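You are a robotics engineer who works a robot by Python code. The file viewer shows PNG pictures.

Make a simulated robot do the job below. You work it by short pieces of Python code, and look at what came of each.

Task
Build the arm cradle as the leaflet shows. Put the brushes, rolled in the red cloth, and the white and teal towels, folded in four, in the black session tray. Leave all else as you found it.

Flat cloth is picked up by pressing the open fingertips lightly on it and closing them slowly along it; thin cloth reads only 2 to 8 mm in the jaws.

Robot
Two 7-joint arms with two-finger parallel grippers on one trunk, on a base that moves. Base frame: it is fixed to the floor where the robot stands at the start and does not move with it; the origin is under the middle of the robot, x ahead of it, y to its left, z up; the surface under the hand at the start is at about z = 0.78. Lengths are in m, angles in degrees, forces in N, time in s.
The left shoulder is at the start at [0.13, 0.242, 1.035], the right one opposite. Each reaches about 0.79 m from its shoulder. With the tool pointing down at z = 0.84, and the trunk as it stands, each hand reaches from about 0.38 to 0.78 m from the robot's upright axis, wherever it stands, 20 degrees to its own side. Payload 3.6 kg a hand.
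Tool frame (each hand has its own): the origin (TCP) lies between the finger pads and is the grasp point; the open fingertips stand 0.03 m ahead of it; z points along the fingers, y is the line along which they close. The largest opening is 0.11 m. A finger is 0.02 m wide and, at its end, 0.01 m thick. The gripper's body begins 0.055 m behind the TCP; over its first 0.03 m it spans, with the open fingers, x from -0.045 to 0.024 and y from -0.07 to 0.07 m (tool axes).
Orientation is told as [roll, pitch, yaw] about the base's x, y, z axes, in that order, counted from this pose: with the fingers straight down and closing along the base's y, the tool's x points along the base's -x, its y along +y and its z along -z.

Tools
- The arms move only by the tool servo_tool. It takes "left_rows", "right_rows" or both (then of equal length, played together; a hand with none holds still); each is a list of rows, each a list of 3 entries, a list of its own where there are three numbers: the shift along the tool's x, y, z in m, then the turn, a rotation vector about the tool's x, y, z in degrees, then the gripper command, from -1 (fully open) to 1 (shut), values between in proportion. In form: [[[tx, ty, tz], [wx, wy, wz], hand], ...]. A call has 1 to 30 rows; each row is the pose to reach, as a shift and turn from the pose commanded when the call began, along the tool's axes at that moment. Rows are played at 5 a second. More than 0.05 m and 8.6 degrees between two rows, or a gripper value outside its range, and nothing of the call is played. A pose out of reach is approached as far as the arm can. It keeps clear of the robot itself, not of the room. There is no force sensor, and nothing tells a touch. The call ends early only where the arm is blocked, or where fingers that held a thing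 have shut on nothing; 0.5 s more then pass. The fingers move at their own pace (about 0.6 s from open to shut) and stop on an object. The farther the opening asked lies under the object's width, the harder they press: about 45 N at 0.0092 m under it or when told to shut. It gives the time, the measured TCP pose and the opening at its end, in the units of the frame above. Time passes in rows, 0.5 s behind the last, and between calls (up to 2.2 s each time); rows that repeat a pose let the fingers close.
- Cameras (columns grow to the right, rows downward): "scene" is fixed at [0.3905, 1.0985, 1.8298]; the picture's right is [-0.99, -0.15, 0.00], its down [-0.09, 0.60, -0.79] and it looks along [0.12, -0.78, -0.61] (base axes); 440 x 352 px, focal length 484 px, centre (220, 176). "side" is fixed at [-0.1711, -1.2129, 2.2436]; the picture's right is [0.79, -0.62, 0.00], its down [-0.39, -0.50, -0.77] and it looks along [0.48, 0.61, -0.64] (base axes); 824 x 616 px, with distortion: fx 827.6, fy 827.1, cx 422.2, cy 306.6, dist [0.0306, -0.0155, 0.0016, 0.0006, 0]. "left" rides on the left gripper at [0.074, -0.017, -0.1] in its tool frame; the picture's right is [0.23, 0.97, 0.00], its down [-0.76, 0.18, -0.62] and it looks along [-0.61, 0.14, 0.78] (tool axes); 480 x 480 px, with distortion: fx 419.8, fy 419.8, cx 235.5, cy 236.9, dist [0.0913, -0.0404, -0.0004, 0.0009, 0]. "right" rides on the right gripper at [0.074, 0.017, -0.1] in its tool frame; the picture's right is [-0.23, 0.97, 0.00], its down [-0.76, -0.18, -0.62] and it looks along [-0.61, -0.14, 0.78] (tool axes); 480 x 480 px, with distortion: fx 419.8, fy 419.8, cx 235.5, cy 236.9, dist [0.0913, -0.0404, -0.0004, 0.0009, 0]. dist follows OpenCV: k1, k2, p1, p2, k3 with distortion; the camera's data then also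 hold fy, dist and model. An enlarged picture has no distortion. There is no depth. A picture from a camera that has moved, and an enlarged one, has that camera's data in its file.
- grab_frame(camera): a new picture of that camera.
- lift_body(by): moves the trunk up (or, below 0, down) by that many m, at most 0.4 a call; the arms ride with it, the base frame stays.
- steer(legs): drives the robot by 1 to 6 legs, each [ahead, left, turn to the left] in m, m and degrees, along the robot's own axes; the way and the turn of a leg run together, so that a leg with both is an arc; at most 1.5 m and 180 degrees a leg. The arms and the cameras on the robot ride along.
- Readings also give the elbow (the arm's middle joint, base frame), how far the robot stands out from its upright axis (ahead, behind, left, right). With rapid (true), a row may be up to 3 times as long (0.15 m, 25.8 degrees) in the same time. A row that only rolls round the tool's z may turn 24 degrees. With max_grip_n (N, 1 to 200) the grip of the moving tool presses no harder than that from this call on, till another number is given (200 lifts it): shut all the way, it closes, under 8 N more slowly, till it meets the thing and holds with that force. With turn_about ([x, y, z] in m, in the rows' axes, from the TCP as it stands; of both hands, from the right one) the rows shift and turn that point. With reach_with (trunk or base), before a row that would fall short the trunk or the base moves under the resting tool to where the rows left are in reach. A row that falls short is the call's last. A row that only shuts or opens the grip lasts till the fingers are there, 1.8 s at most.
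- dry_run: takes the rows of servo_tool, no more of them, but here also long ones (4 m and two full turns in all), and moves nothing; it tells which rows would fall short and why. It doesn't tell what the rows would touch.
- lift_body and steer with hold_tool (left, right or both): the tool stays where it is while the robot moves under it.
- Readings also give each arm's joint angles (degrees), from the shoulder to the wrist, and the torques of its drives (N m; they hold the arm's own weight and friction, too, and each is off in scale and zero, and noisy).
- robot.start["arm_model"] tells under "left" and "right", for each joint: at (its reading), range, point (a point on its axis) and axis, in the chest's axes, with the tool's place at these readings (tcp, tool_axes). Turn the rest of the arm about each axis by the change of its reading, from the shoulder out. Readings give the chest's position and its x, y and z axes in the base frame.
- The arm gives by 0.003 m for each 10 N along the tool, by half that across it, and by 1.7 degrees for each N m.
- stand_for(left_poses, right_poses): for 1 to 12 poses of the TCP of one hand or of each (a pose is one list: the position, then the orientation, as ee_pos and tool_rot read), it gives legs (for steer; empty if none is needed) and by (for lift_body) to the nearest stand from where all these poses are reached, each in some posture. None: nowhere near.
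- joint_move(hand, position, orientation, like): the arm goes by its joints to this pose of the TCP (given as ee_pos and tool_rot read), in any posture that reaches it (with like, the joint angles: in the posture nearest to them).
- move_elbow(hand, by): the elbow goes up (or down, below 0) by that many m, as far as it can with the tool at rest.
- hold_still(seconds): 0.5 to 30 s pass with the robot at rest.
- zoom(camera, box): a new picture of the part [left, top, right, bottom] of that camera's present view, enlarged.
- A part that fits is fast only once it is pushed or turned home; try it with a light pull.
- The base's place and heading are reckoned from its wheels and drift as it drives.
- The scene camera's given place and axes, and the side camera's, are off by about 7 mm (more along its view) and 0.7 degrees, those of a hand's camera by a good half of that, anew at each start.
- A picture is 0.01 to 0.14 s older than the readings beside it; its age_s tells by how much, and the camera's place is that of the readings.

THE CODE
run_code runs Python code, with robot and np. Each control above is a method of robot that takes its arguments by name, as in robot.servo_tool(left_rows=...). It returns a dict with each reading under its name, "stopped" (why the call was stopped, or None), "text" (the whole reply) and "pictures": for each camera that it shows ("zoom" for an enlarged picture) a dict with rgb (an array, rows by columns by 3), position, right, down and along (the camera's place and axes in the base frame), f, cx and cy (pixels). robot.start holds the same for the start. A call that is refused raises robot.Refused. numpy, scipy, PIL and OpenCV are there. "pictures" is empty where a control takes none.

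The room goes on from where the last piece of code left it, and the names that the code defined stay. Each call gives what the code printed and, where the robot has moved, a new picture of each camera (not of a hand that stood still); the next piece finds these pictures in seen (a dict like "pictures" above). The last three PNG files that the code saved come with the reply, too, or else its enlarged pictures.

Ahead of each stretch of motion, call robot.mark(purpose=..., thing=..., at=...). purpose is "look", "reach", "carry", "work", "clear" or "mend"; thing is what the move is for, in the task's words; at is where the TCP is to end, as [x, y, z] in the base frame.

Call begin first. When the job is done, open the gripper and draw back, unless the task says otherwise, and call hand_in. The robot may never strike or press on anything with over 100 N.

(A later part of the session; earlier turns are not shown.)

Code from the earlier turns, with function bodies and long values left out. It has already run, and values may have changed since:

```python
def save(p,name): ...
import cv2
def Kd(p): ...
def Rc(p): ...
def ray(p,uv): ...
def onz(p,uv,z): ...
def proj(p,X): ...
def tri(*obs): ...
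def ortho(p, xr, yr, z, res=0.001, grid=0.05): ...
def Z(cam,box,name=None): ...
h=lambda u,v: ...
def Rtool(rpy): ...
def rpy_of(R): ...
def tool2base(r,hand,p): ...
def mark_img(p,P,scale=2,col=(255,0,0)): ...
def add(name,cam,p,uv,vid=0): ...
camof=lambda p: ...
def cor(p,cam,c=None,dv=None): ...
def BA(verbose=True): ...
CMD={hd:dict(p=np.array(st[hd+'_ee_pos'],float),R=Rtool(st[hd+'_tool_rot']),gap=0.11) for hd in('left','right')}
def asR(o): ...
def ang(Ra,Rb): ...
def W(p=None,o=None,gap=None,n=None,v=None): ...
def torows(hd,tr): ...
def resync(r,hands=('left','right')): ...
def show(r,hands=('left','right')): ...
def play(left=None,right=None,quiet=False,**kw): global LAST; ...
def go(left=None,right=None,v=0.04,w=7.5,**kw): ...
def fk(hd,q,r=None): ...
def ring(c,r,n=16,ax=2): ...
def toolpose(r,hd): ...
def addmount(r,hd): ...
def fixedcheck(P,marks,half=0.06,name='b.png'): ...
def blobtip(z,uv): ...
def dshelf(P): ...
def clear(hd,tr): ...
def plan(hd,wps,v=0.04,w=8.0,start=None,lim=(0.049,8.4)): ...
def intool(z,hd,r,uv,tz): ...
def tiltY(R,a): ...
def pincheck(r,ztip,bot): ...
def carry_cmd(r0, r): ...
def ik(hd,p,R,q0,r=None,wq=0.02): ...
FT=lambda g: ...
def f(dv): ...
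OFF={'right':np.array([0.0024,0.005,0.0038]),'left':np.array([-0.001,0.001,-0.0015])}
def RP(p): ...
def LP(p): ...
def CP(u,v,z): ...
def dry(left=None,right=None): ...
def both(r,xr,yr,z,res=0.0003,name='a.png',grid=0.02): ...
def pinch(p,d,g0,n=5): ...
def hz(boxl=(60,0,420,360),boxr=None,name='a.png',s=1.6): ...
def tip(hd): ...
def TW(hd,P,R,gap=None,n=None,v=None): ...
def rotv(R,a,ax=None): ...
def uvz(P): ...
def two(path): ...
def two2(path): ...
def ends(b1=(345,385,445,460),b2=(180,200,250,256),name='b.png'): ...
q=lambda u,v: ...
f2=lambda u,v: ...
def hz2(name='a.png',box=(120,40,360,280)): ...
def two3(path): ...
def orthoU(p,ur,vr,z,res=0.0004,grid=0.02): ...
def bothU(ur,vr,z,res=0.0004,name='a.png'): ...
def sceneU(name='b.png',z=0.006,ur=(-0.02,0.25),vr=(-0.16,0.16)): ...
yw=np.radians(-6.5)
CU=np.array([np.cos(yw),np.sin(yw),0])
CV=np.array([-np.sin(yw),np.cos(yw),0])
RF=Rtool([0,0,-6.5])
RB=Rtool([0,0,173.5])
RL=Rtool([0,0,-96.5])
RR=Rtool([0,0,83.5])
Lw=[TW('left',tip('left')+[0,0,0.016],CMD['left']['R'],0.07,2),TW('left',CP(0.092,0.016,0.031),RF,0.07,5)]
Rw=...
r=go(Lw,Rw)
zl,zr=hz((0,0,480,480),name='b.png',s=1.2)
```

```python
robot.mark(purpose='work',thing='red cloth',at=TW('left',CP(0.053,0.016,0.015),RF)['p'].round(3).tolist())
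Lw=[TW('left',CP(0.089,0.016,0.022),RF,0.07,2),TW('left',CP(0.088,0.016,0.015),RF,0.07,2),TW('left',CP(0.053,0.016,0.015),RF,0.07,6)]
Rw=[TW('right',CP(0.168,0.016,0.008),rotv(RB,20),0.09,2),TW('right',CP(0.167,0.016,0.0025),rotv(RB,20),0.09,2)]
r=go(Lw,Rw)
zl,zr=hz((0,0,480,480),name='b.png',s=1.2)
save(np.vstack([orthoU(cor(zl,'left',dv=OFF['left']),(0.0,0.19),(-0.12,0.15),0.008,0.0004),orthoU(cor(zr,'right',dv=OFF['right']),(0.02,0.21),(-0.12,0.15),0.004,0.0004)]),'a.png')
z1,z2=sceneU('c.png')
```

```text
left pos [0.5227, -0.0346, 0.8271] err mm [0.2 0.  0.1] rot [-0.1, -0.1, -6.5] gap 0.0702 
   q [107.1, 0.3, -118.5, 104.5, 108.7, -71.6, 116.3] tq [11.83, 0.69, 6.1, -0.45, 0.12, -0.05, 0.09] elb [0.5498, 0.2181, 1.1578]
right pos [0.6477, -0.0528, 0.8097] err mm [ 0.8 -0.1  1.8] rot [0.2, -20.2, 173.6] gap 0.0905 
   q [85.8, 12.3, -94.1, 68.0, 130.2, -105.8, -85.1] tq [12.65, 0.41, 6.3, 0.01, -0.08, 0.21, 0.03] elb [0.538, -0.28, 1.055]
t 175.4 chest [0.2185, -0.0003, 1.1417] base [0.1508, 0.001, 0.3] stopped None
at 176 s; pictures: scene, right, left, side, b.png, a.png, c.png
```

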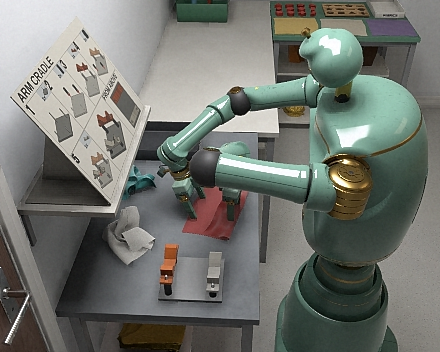

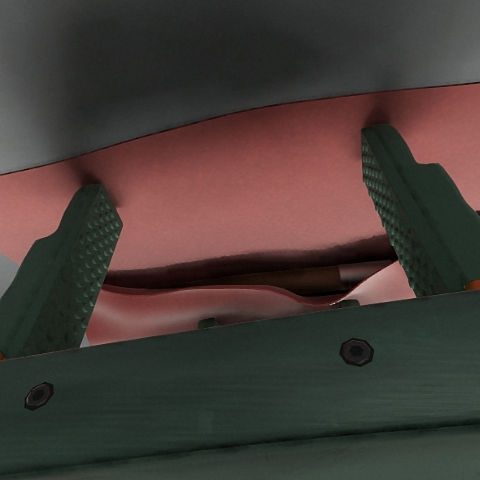

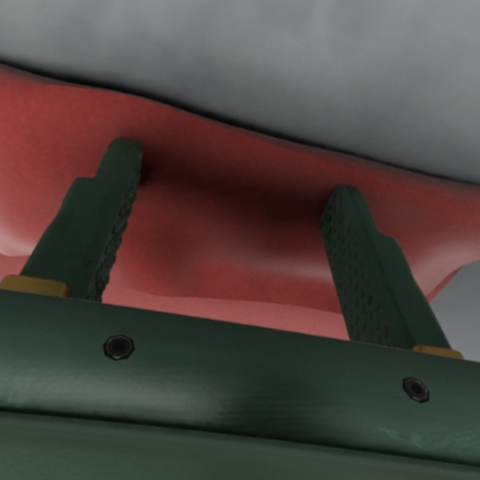

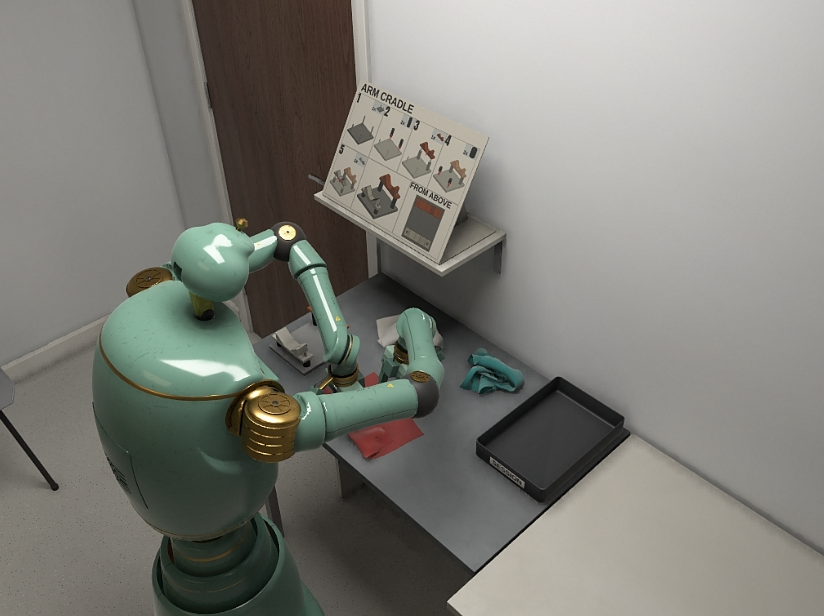

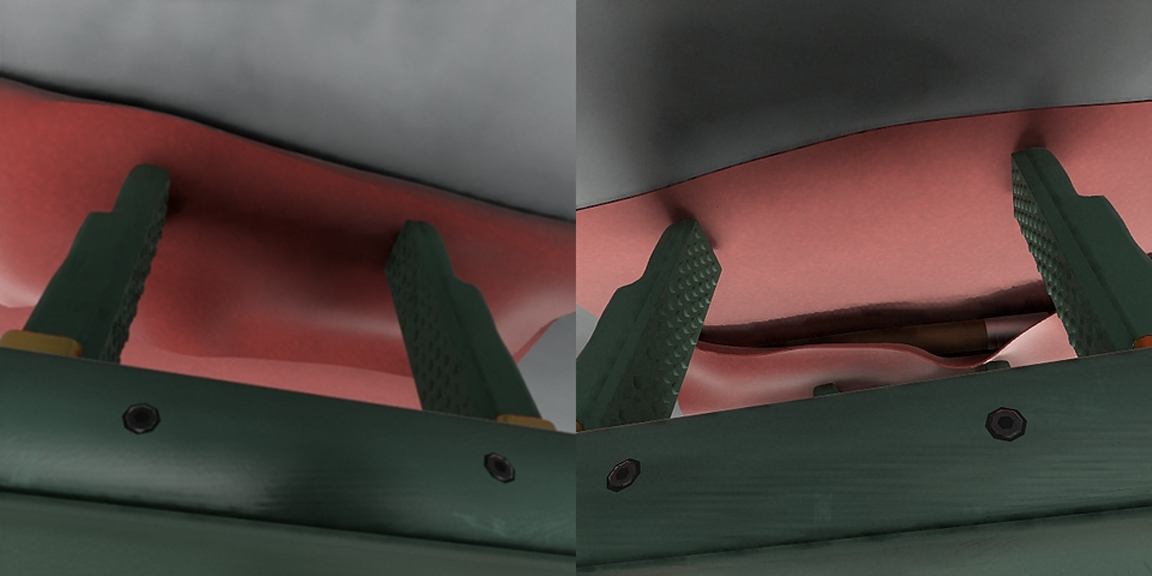

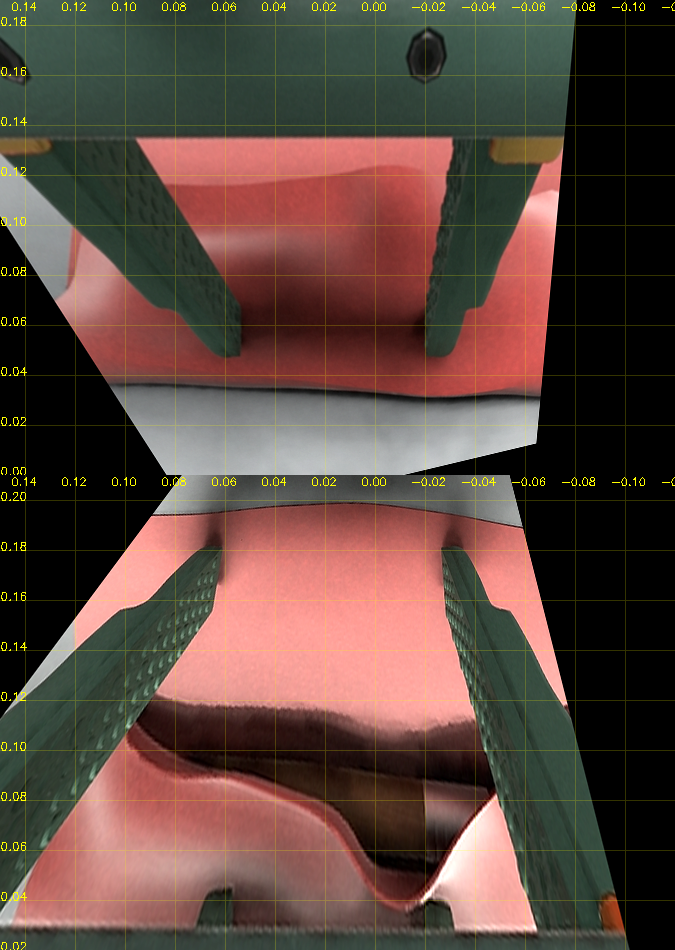

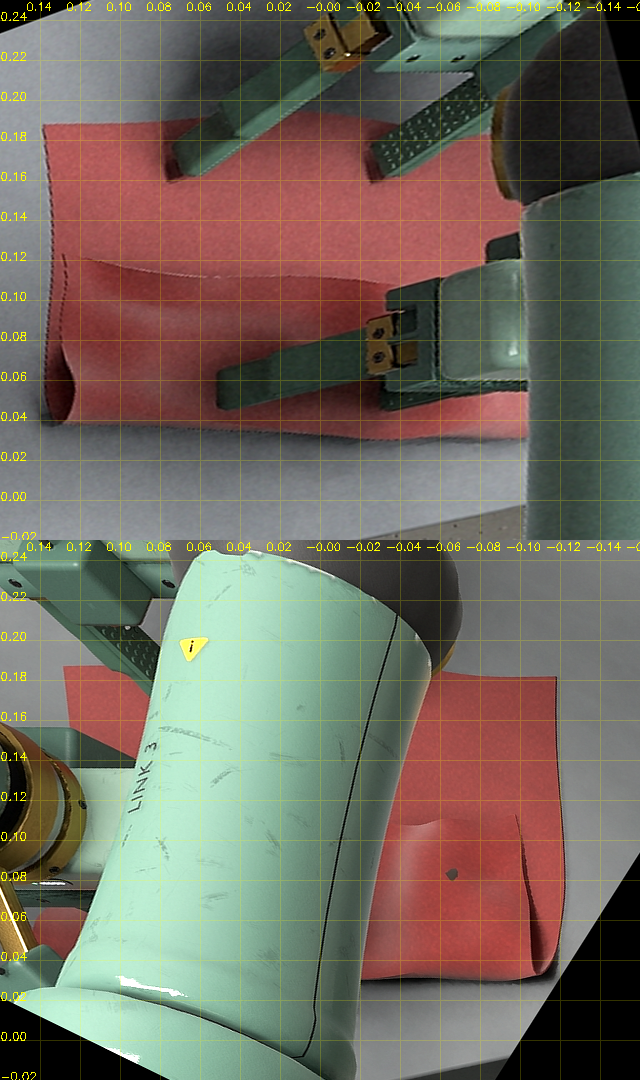

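```python
Rt=rotv(RF,-15)
Lw=[TW('left',CP(0.058,0.016,0.040),RF,0.075,2),TW('left',CP(0.105,0.013,0.042),rotv(RF,-14),0.10,3),TW('left',CP(0.118,0.012,0.028),Rt,0.10,2),TW('left',CP(0.117,0.012,0.0085),Rt,0.10,3)]
r=dry(Lw)
robot.mark(purpose='work',thing='red cloth',at=TW('left',CP(0.078,0.012,0.0085),Rt)['p'].round(3).tolist())
if 'every row' in r['text']:
    r=go(Lw+[TW('left',CP(0.095,0.012,0.0085),Rt,0.10,4)])
    zl,zr=hz((0,0,480,480),name='b.png',s=1.2)
    save(np.vstack([orthoU(cor(zl,'left',dv=OFF['left']),(0.0,0.19),(-0.12,0.15),0.008,0.0004),orthoU(cor(zr,'right',dv=OFF['right']),(0.02,0.21),(-0.12,0.15),0.004,0.0004)]),'a.png')
    z1,z2=sceneU('c.png')
```

```text
every row is in reach
left pos [0.5563, -0.0424, 0.8192] err mm [ 0.3  0.1 -0.3] rot [0.1, -14.9, -6.5] gap 0.1001 
   q [108.3, -2.9, -122.3, 105.4, 91.4, -71.2, 128.7] tq [11.78, 0.29, 6.86, -1.18, -0.03, -0.11, 0.08] elb [0.5481, 0.2011, 1.1621]
t 178.8 chest [0.2186, -0.0003, 1.1417] base [0.1508, 0.001, 0.3] stopped None
at 179 s; pictures: scene, left, side, b.png, a.png, c.png
```

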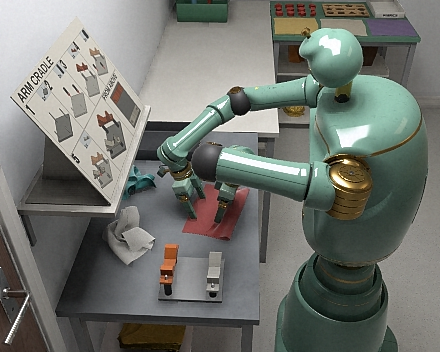

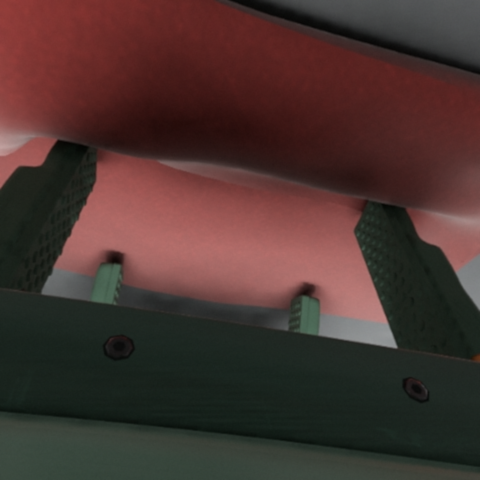

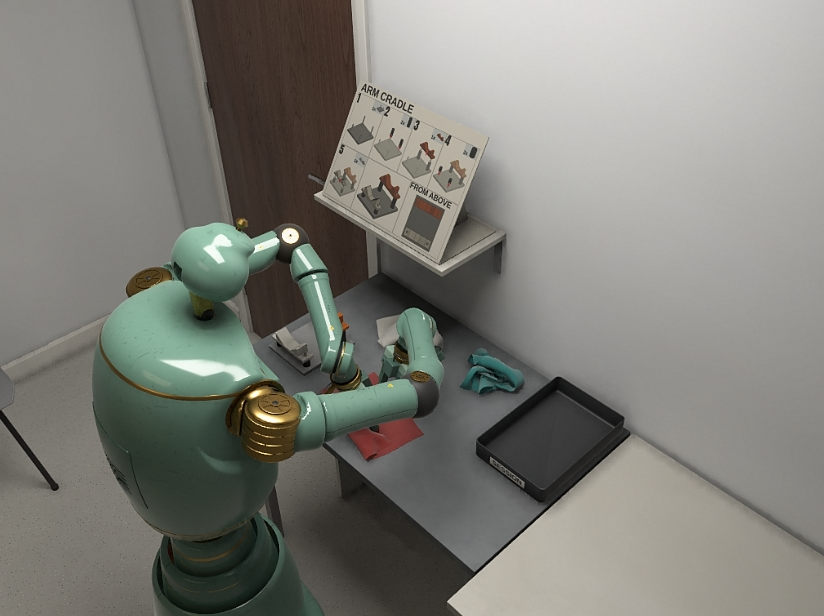

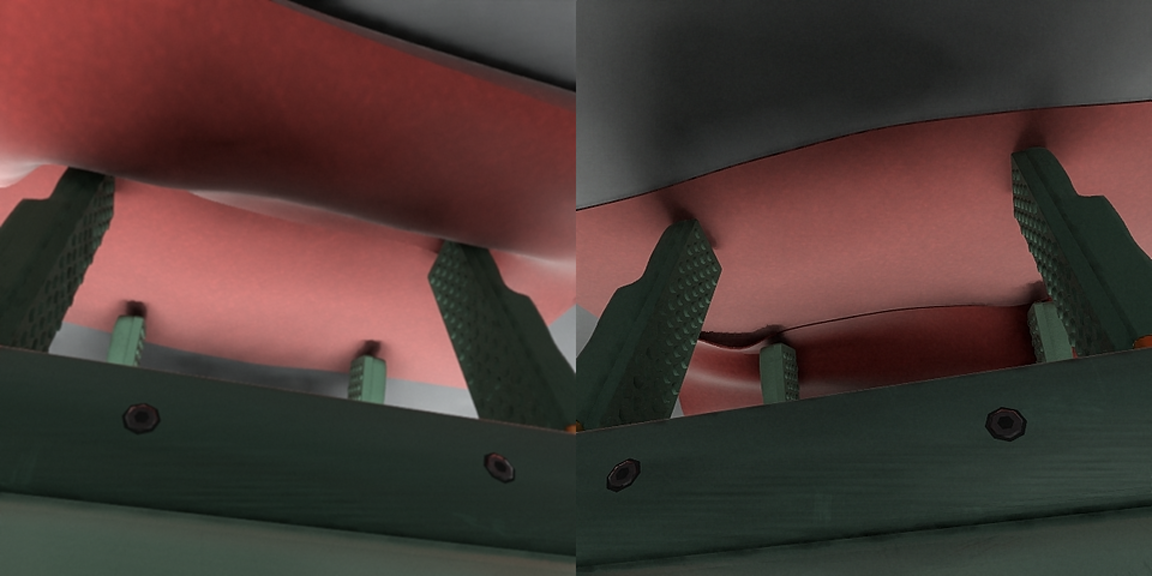

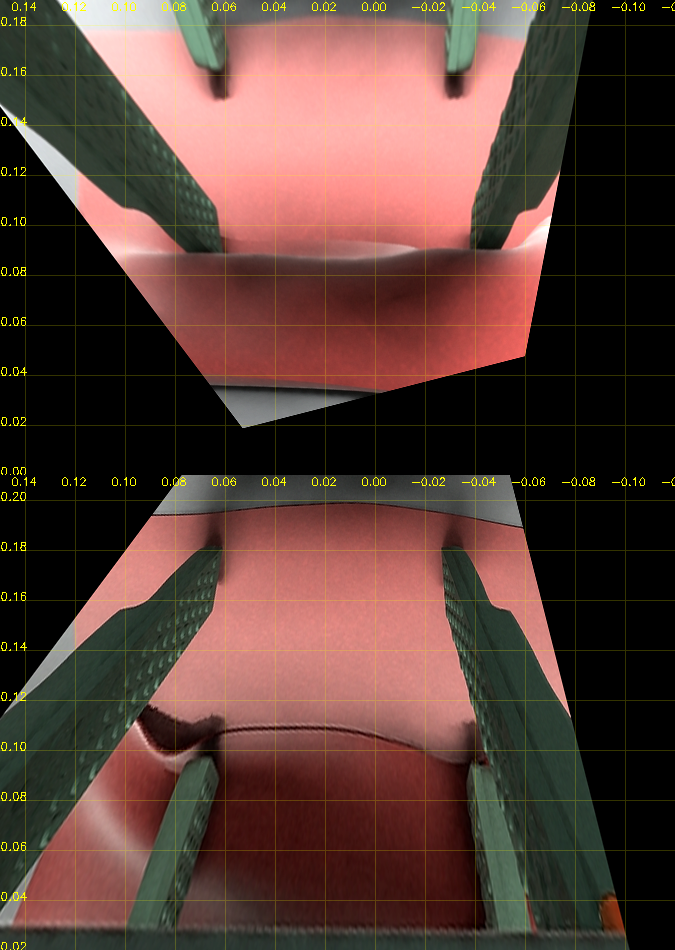

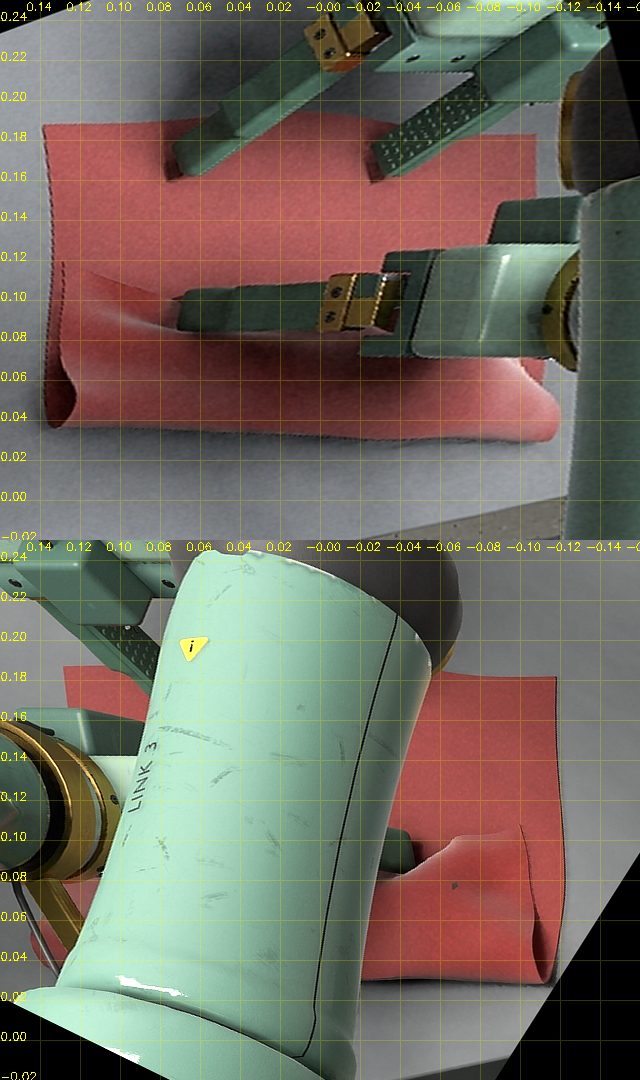

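```python
Rw=[TW('right',CP(0.167,0.016,0.002),rotv(RB,20),0.09,1),TW('right',CP(0.197,0.016,0.002),rotv(RB,20),0.09,6)]
robot.mark(purpose='work',thing='red cloth',at=Rw[-1]['p'].round(3).tolist())
r=go(None,Rw)
zl,zr=hz((0,0,480,480),name='b.png',s=1.2)
save(np.vstack([orthoU(cor(zl,'left',dv=OFF['left']),(0.02,0.23),(-0.12,0.15),0.004,0.0004),orthoU(cor(zr,'right',dv=OFF['right']),(0.04,0.24),(-0.12,0.15),0.004,0.0004)]),'a.png')
z1,z2=sceneU('c.png')
```

```text
right pos [0.6767, -0.055, 0.8096] err mm [-0.   1.1  2.2] rot [0.4, -20.2, 173.3] gap 0.0896 
   q [86.6, 8.3, -94.3, 57.1, 132.3, -107.7, -90.7] tq [14.36, 0.59, 5.47, -0.81, -0.63, 0.23, -0.04] elb [0.5411, -0.2581, 1.057]
t 181.1 chest [0.2191, -0.0001, 1.1411] base [0.1508, 0.001, 0.3] stopped None
at 182 s; pictures: scene, right, side, b.png, a.png, c.png
```

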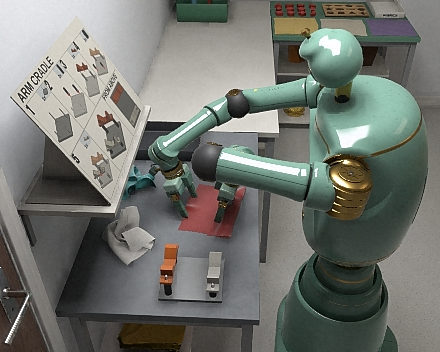

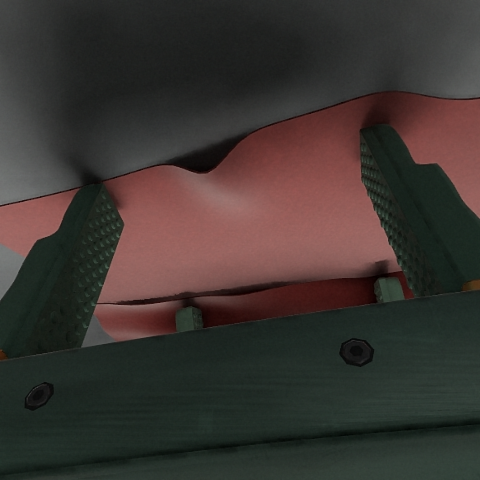

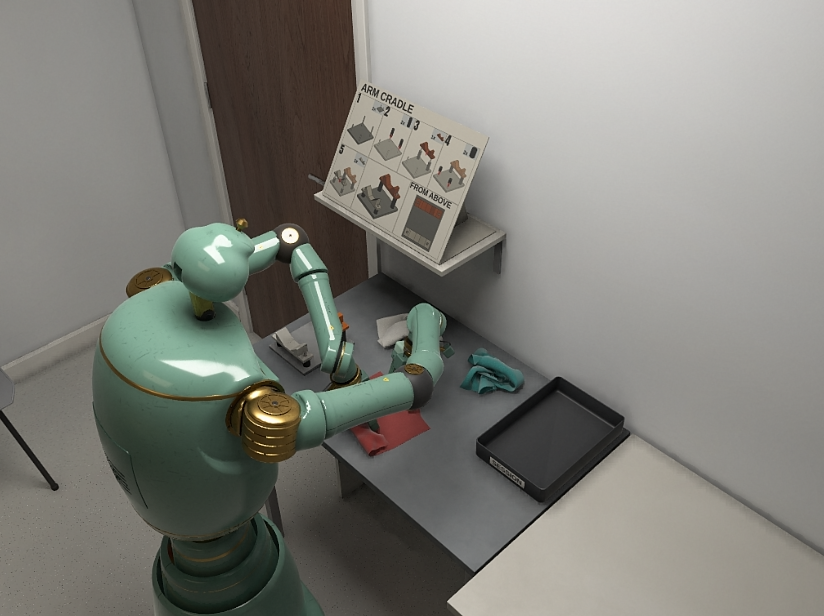

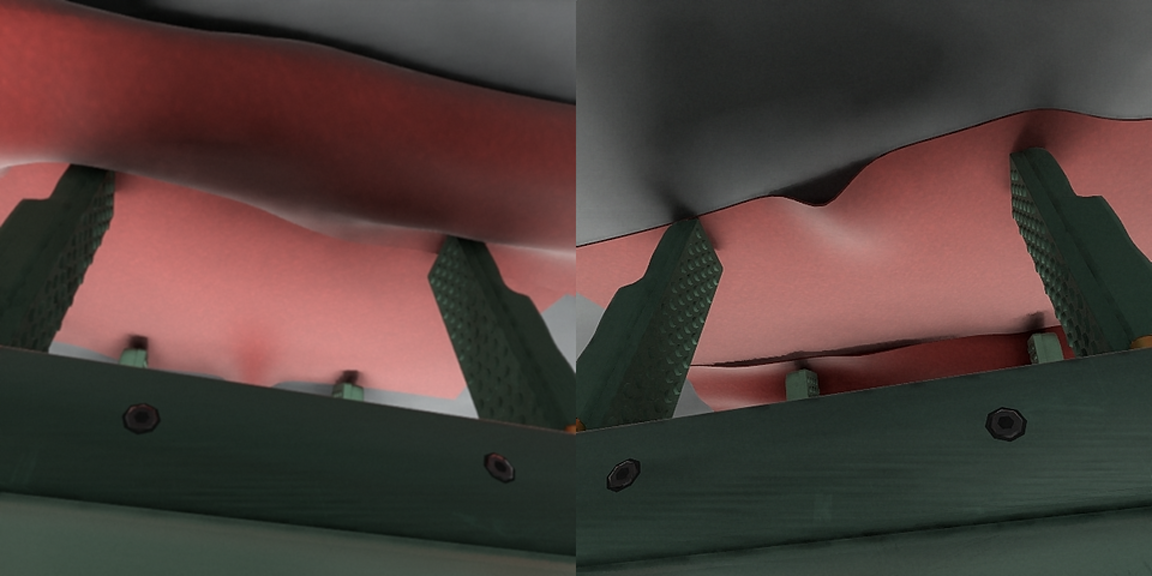

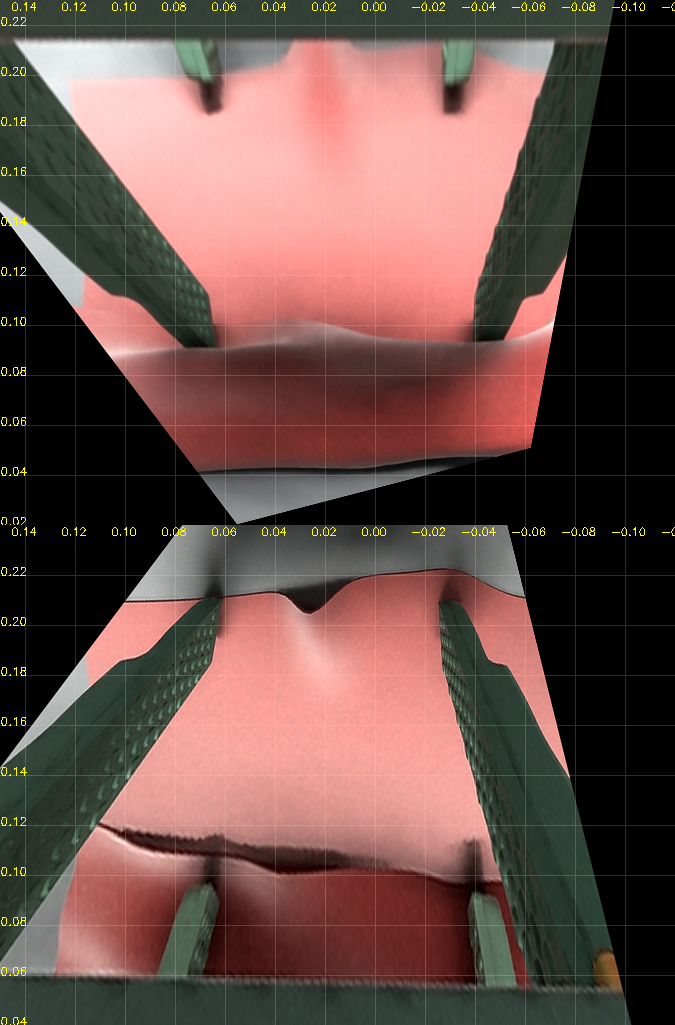

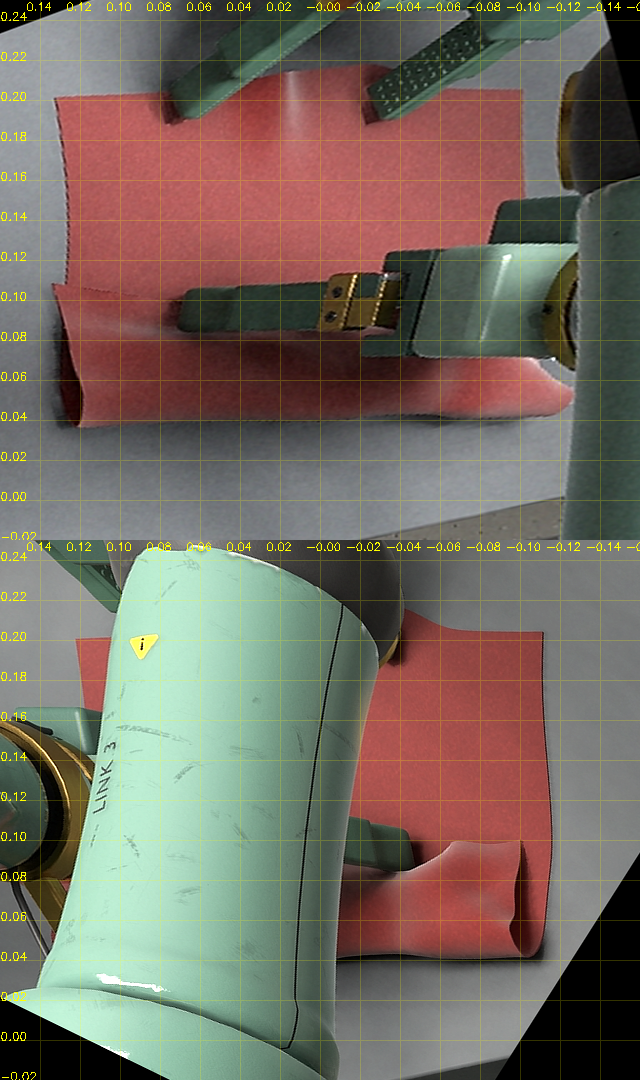

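```python
Lw=[TW('left',CP(0.099,0.012,0.016),Rt,0.10,1),TW('left',CP(0.102,0.02,0.04),Rt,0.09,2),TW('left',CP(0.13,0.075,0.055),rotv(Rtool([0,0,-50]),-6),0.05,6),TW('left',CP(0.194,0.085,0.022),RL,0.03,6)]
Rw=[TW('right',CP(0.197,0.016,0.012),rotv(RB,20),0.09,1),TW('right',CP(0.199,0.005,0.035),rotv(RB,20),0.08,2),TW('right',CP(0.205,-0.065,0.05),rotv(Rtool([0,0,128]),9),0.05,6),TW('right',CP(0.196,-0.065,0.022),RR,0.03,6)]
r=dry(Lw,Rw)
def boxpts(p,R):
    g=np.array([[x,y,z] for x in np.linspace(-.045,.024,4) for y in np.linspace(-.07,.07,7) for z in(-.055,-.085,-.11)])
    w=np.array([[0.05*np.cos(t),0.05*np.sin(t),z] for t in np.linspace(0,6.28,16) for z in(-.14,-.19,-.22)])
    return p+np.vstack([g,w])@R.T
from scipy.spatial.distance import cdist
def handgap(Lw,Rw):
    a=plan('left',Lw) if Lw else [(CMD['left']['p'],CMD['left']['R'],0)];b=plan('right',Rw) if Rw else [(CMD['right']['p'],CMD['right']['R'],0)];n=max(len(a),len(b));a+=[a[-1]]*(n-len(a));b+=[b[-1]]*(n-len(b))
    return np.round([cdist(boxpts(x[0],x[1]),boxpts(y[0],y[1])).min() for x,y in zip(a,b)],3)
print(handgap(Lw,Rw)); print(clear('left',plan('left',Lw)),clear('right',plan('right',Rw)))
```

```text
every row is in reach
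[0.065 0.065 0.064 0.059 0.056 0.058 0.063 0.07  0.08  0.075 0.071 0.067
 0.062 0.058 0.056]
[0.228 0.221 0.215 0.202 0.19  0.177 0.164 0.152 0.14  0.128 0.117 0.106
 0.097 0.089 0.082] [0.075 0.064 0.053 0.052 0.052 0.055 0.059 0.065 0.071 0.078 0.085 0.092
 0.099 0.106 0.113]
at 185 s; pictures: scene, side
```

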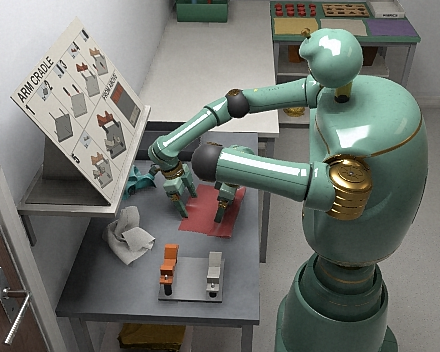

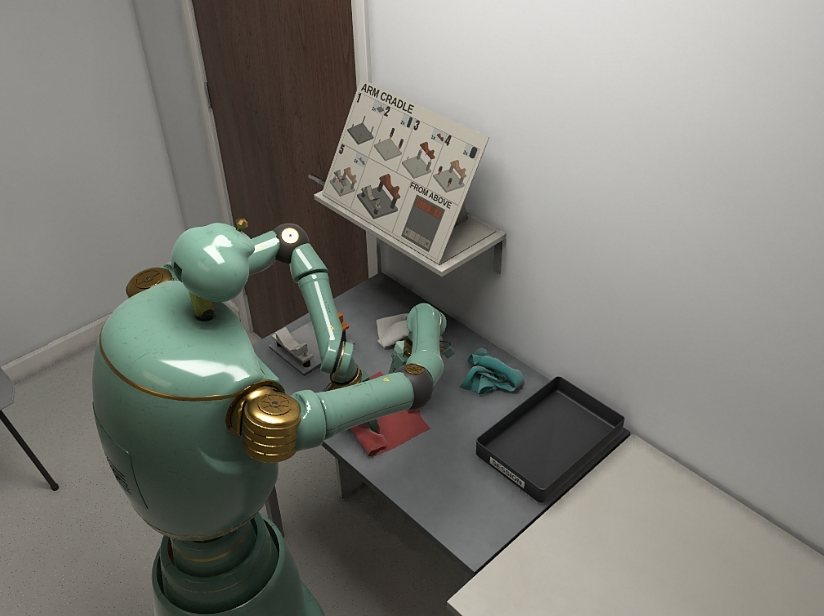

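```python
robot.mark(purpose='reach',thing='red cloth',at=TW('left',CP(0.194,0.085,0.0005),RL)['p'].round(3).tolist())
r=go(Lw,Rw)
zl,zr=bothU((0.10,0.25),(-0.14,0.16),0.002,0.0004,'a.png')
z1,z2=sceneU('c.png')
```

```text
left pos [0.6701, 0.0184, 0.8338] err mm [-0.3  0.4 -0.2] rot [-0.1, 0.0, -96.5] gap 0.0296 
   q [98.0, 9.7, -107.2, 79.5, 115.2, -85.6, -1.4] tq [15.65, 0.15, 7.22, -0.63, -0.04, 0.05, 0.18] elb [0.5504, 0.2658, 1.113]
right pos [0.6578, -0.1356, 0.8293] err mm [ 1.4 -0.3  0.1] rot [0.2, -0.1, 83.5] gap 0.0296 
   q [101.5, 28.8, -112.3, 95.1, 111.5, -80.4, 5.8] tq [13.74, 0.94, 8.23, -1.42, -0.14, -0.08, 0.08] elb [0.5249, -0.369, 1.1292]
t 188.2 chest [0.2196, -0.0003, 1.1413] base [0.1508, 0.001, 0.3] stopped None
at 188 s; pictures: scene, right, left, side, a.png, c.png
```

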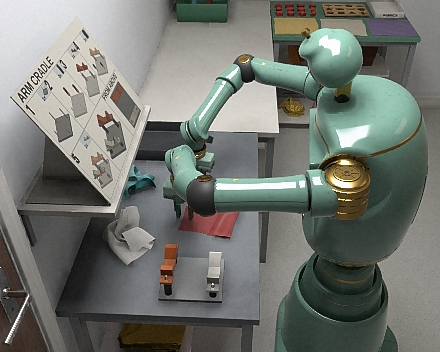

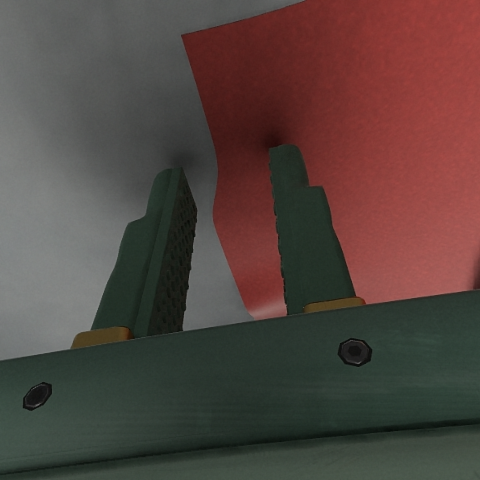

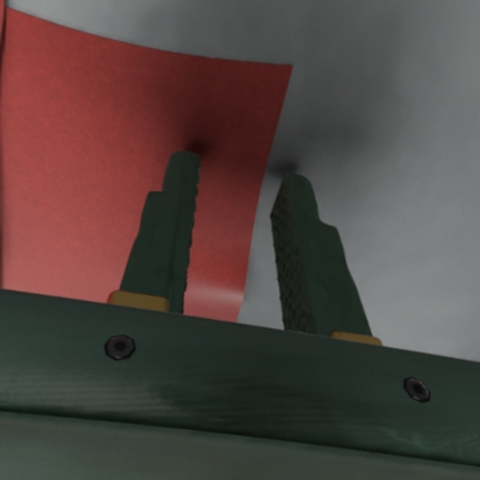

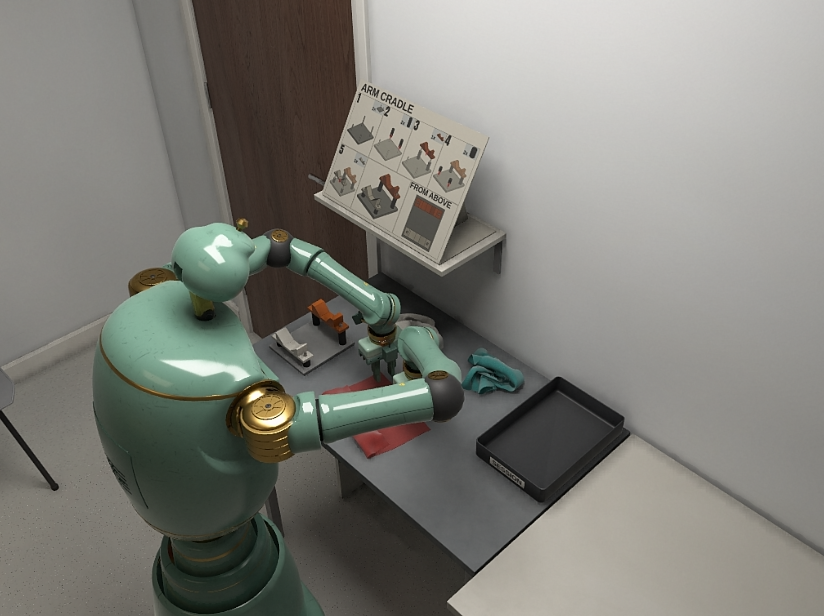

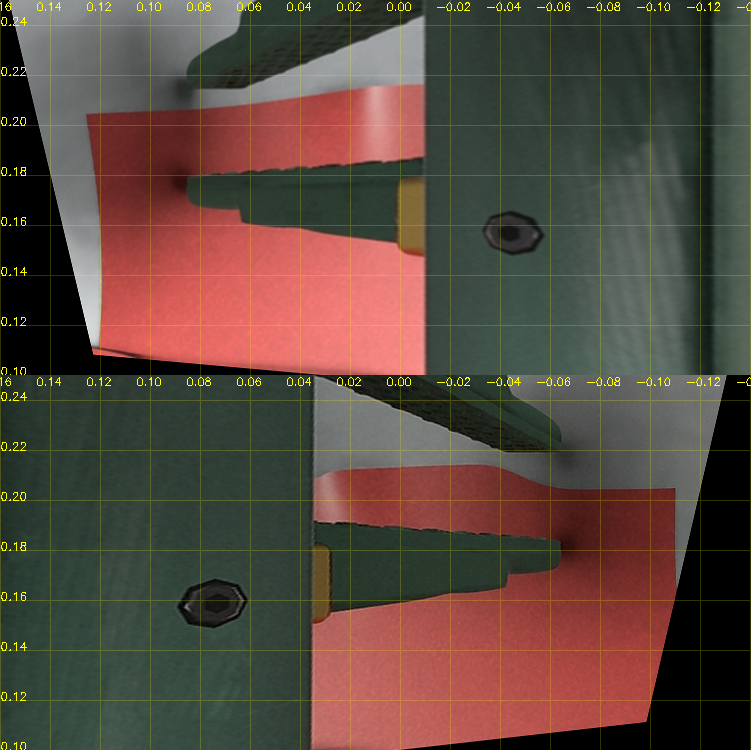

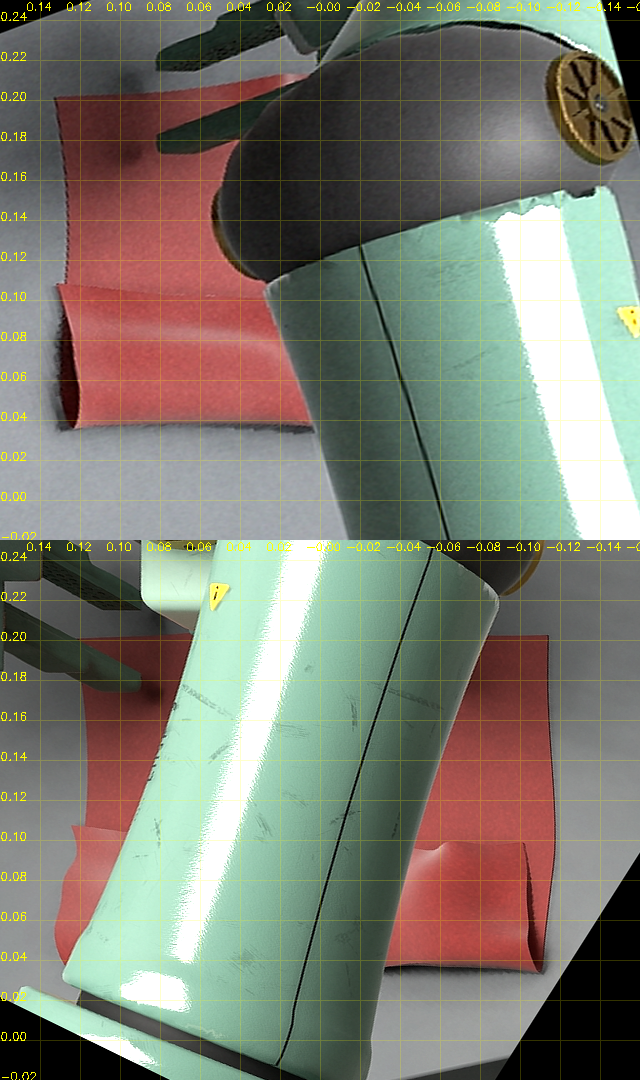

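```python
robot.mark(purpose='reach',thing='red cloth',at=TW('left',CP(0.182,0.085,0.0005),RL)['p'].round(3).tolist())
path=[(0.197,0.196,0.085,-0.067,0.007,0,0.03,2),(0.197,0.196,0.085,-0.067,0.0005,0,0.03,2),(0.188,0.187,0.085,-0.067,0.0005,0,0.012,5),(0.182,0.181,0.085,-0.067,0.0005,0,0.0,1),(0.182,0.181,0.085,-0.067,0.0005,0,0.0,2),(0.180,0.179,0.085,-0.067,0.02,0,0.0,2)]
r=go(**two3(path))
zl,zr=hz2('a.png')
```

```text
STOPPED time: 191.5
left_ee_pos: [0.6569, 0.02, 0.8315]
left_tool_rot: [0.2, -0.1, -96.4]
left_finger_gap: 0.0012
left_joint angles: [98.1, 11.0, -107.5, 83.6, 113.5, -84.9, 1.5]
left_joint torques: [14.51, -0.8, 7.8, -1.07, 0.14, -0.15, 0.05]
left_elbow: [0.5488, 0.2739, 1.113]
right_ee_pos: [0.6401, -0.1359, 0.8271]
right_tool_rot: [0.0, -0.2, 83.6]
right_finger_gap: 0.0032
right_joint angles: [101.5, 30.3, -112.8, 99.7, 109.1, -79.9, 9.2]
right_joint torques: [13.43, 0.12, 7.98, -1.24, -0.16, -0.09, 0.07]
right_elbow: [0.521, -0.3762, 1.1292]
left joints allow a turn about the tool's z of: [180.0, -190.0]
right joints allow a turn about the tool's z of: [180.0, -190.0]
trunk travel left (down, up): [-0.254, 0.509]
robot x, y, heading: [0.1507, 0.001, 0.3]
stands out: [0.56, 0.29, 0.34, 0.45]
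chest position: [0.2196, -0.0003, 1.1413]
chest axes: [[0.9814, 0.0001, -0.1919], [-0.0001, 1.0, 0.0001], [0.1919, -0.0001, 0.9814]]
stopped in row 14 (right hand): the held thing left the tool; the commanded pose is now the measured one
left pos [0.6569, 0.02, 0.8315] err mm [ 0.4  0.4 -0.5] rot [0.2, -0.1, -96.4] gap 0.0012 
   q [98.1, 11.0, -107.5, 83.6, 113.5, -84.9, 1.5] tq [14.51, -0.8, 7.8, -1.07, 0.14, -0.15, 0.05] elb [0.5488, 0.2739, 1.113]
right pos [0.6401, -0.1359, 0.8271] err mm [ 0.8 -0.6 -0.1] rot [0.0, -0.2, 83.6] gap 0.0032 
   q [101.5, 30.3, -112.8, 99.7, 109.1, -79.9, 9.2] tq [13.43, 0.12, 7.98, -1.24, -0.16, -0.09, 0.07] elb [0.521, -0.3762, 1.1292]
t 191.5 chest [0.2196, -0.0003, 1.1413] base [0.1507, 0.001, 0.3] stopped stopped in row 14 (right hand): the held thing left the tool; the commanded pose is now the measured one
Traceback (most recent call last):
  File "code97", line 3, in <module>
    r=go(**two3(path))
  File "code9", line 45, in go
    return play(plan('left',left,v,w) if left else None,plan('right',right,v,w) if right else None,**kw)
  File "code9", line 41, in play
    print('STOPPED',r['text']); show(r,T.keys()); resync(r,T.keys()); raise RuntimeError('stopped')
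                                                                      ^^^^^^^^^^^^^^^^^^^^^^^^^^^^^
RuntimeError: stopped
at 191 s; pictures: scene, right, left, side
```

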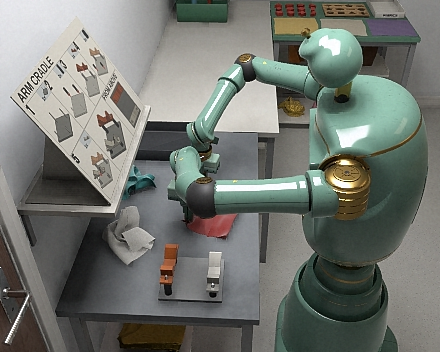

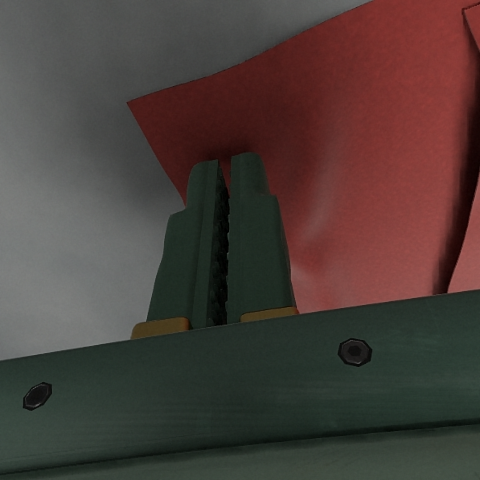

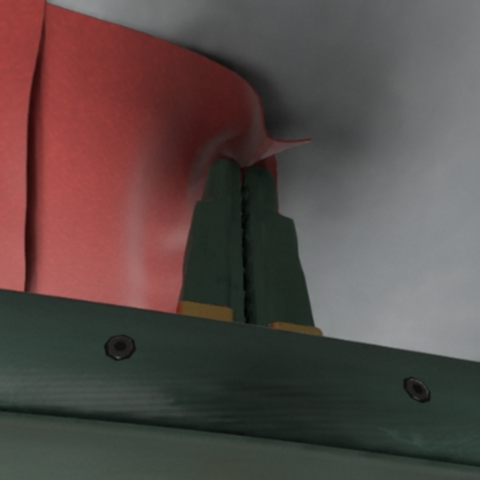

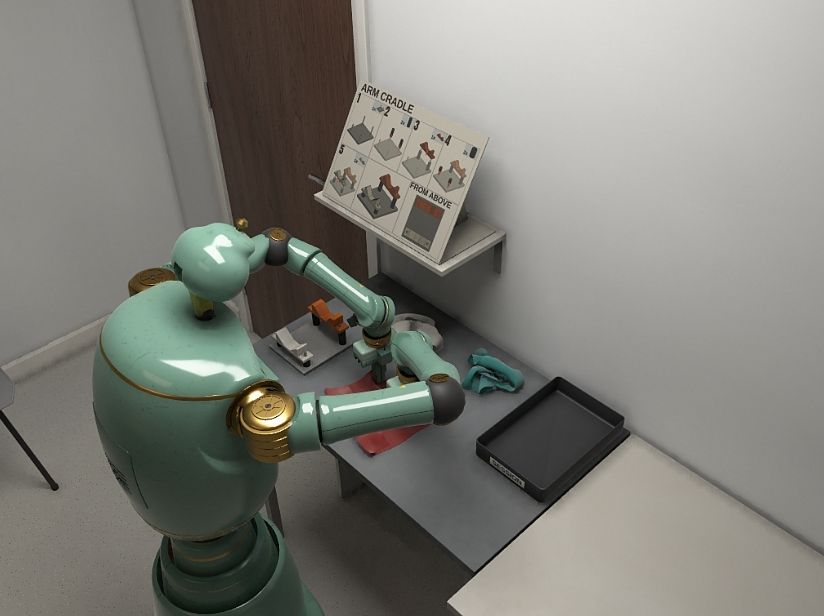

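```python
print(CMD['left']['gap'],CMD['right']['gap'],uvz(tip('left')),uvz(tip('right')))
zl,zr=bothU((0.08,0.24),(-0.14,0.16),0.002,0.0004,'a.png')
hz2('b.png')
```

```text
0.0 0.0 [0.1805 0.0854 0.0195] [ 0.1799 -0.0674  0.0199]
at 191 s; pictures: a.png, b.png
```

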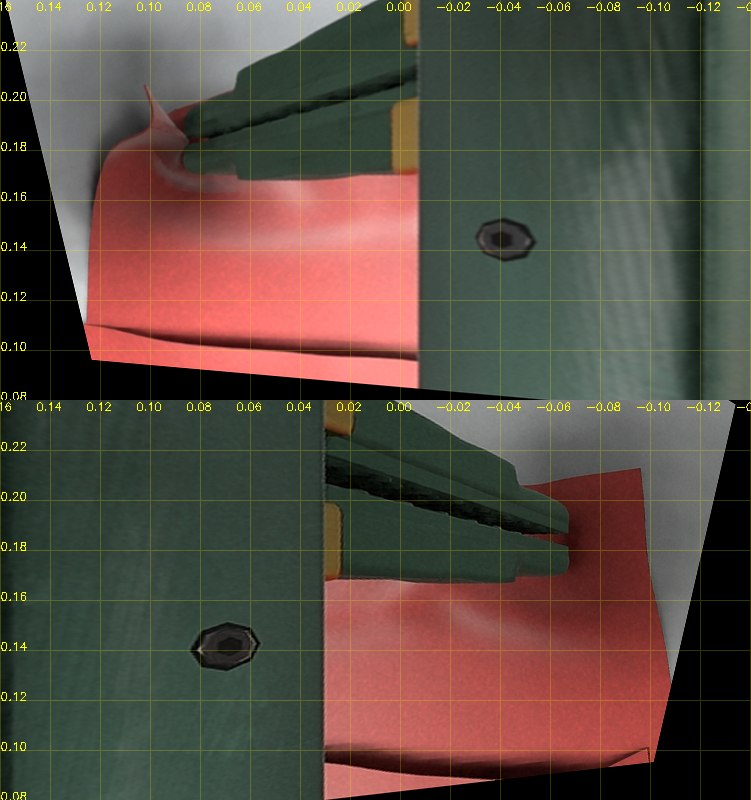

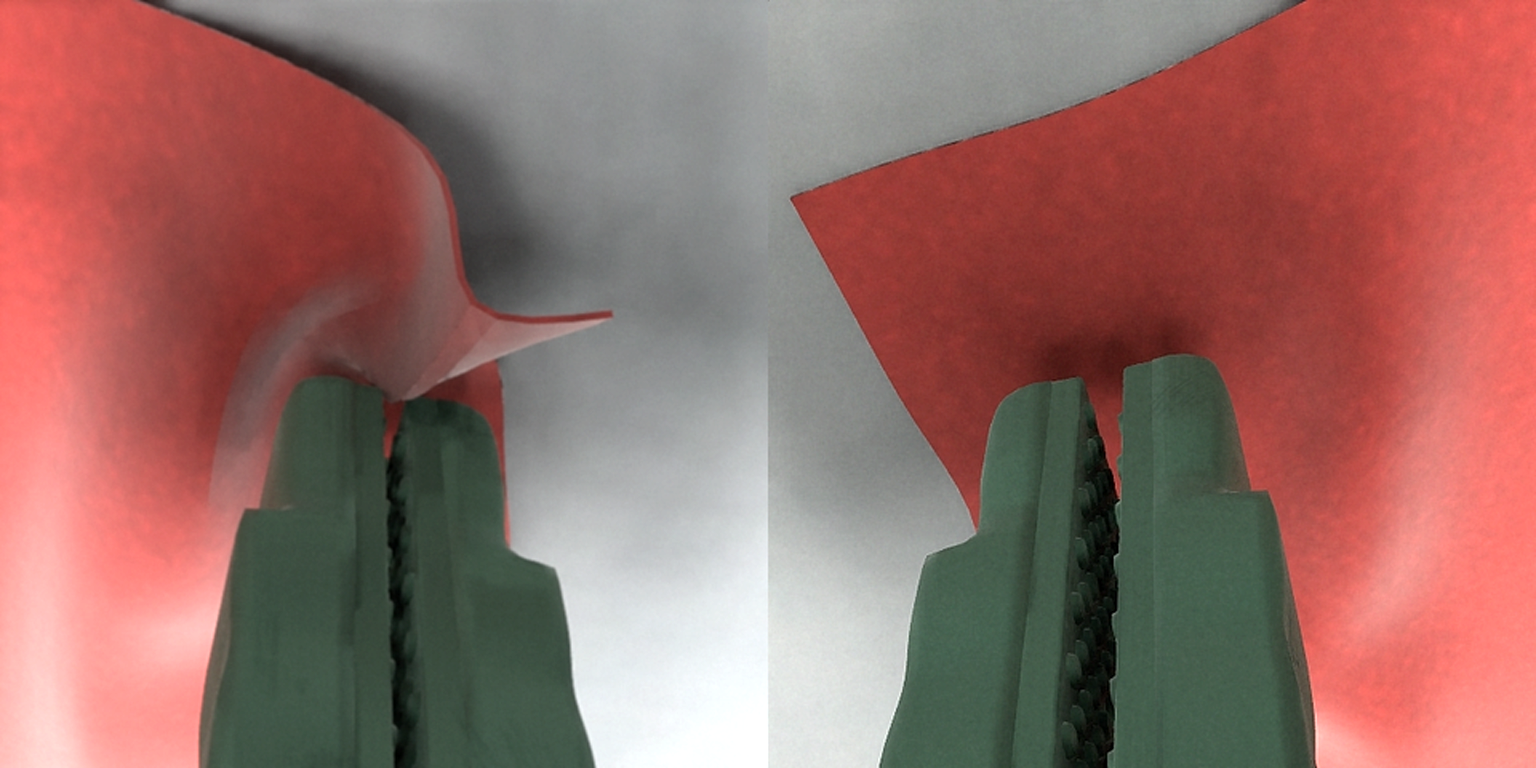

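```python
z1=Z('side',[340,380,450,462],'a.png');z2=Z('scene',[165,185,245,249],'b.png');zr=Z('right',[170,110,290,230]);save(cv2.convertScaleAbs(zr['rgb'],alpha=2.0),'c.png')
r=robot.grab_frame(camera='right');print({k:v for k,v in r.items() if 'gap' in k})
```

```text
{}
at 191 s; pictures: a.png, b.png, c.png
```

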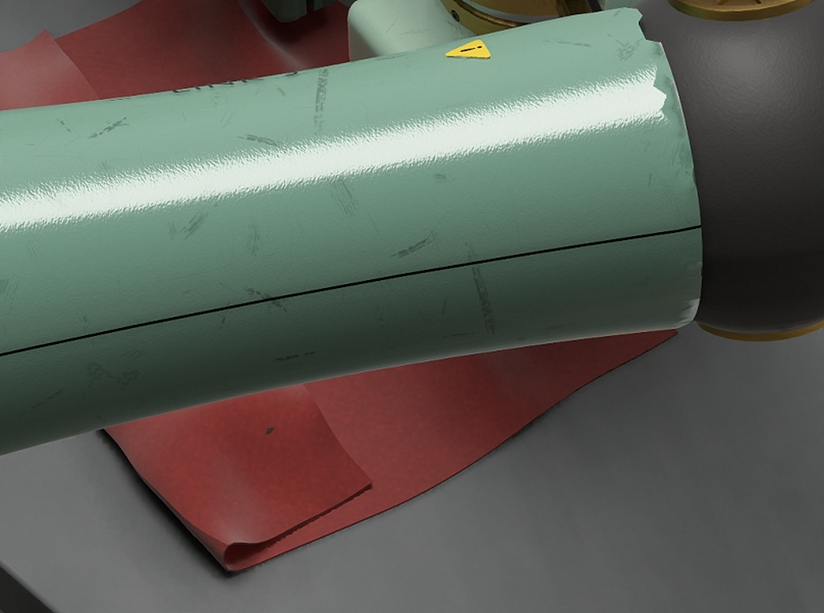

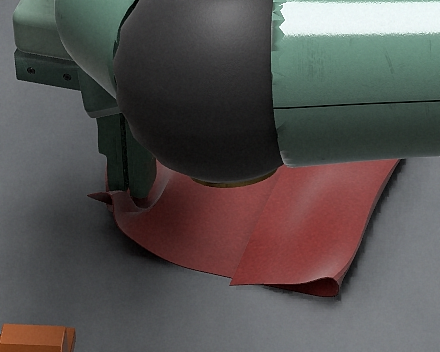

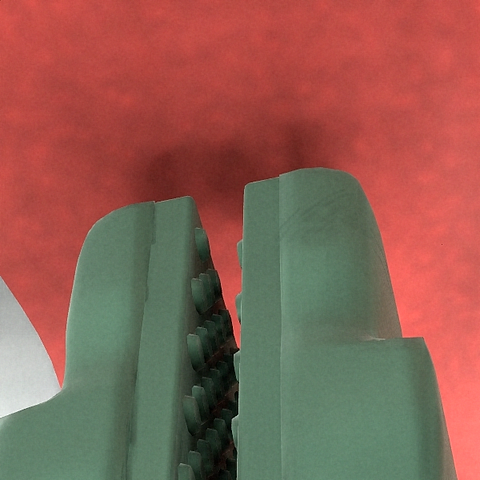

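```python
zr=Z('right',[0,0,480,480]);
g=zr['rgb'].astype(float);m=(g[...,0]>1.6*g[...,1]);ys,xs=np.nonzero(m);i=np.argmin(xs+0.2*ys);print(xs[i],ys[i],zr['rgb'].shape)
P=tri((cor(z1,'side'),(677,332)),(cor(zr,'right',dv=OFF['right']),(xs[i],ys[i])));print(P)
P=P[0] if isinstance(P,tuple) else P
print(uvz(P))
save(cv2.convertScaleAbs(Z('right',[140,150,340,350])['rgb'],alpha=2.0),'c.png')
```

```text
126 100 (480, 480, 3)
(array([ 0.67002701, -0.16272412,  0.78152363]), [0.0003, 0.0003])
[ 0.2132 -0.0957  0.001 ]
at 191 s; pictures: c.png
```

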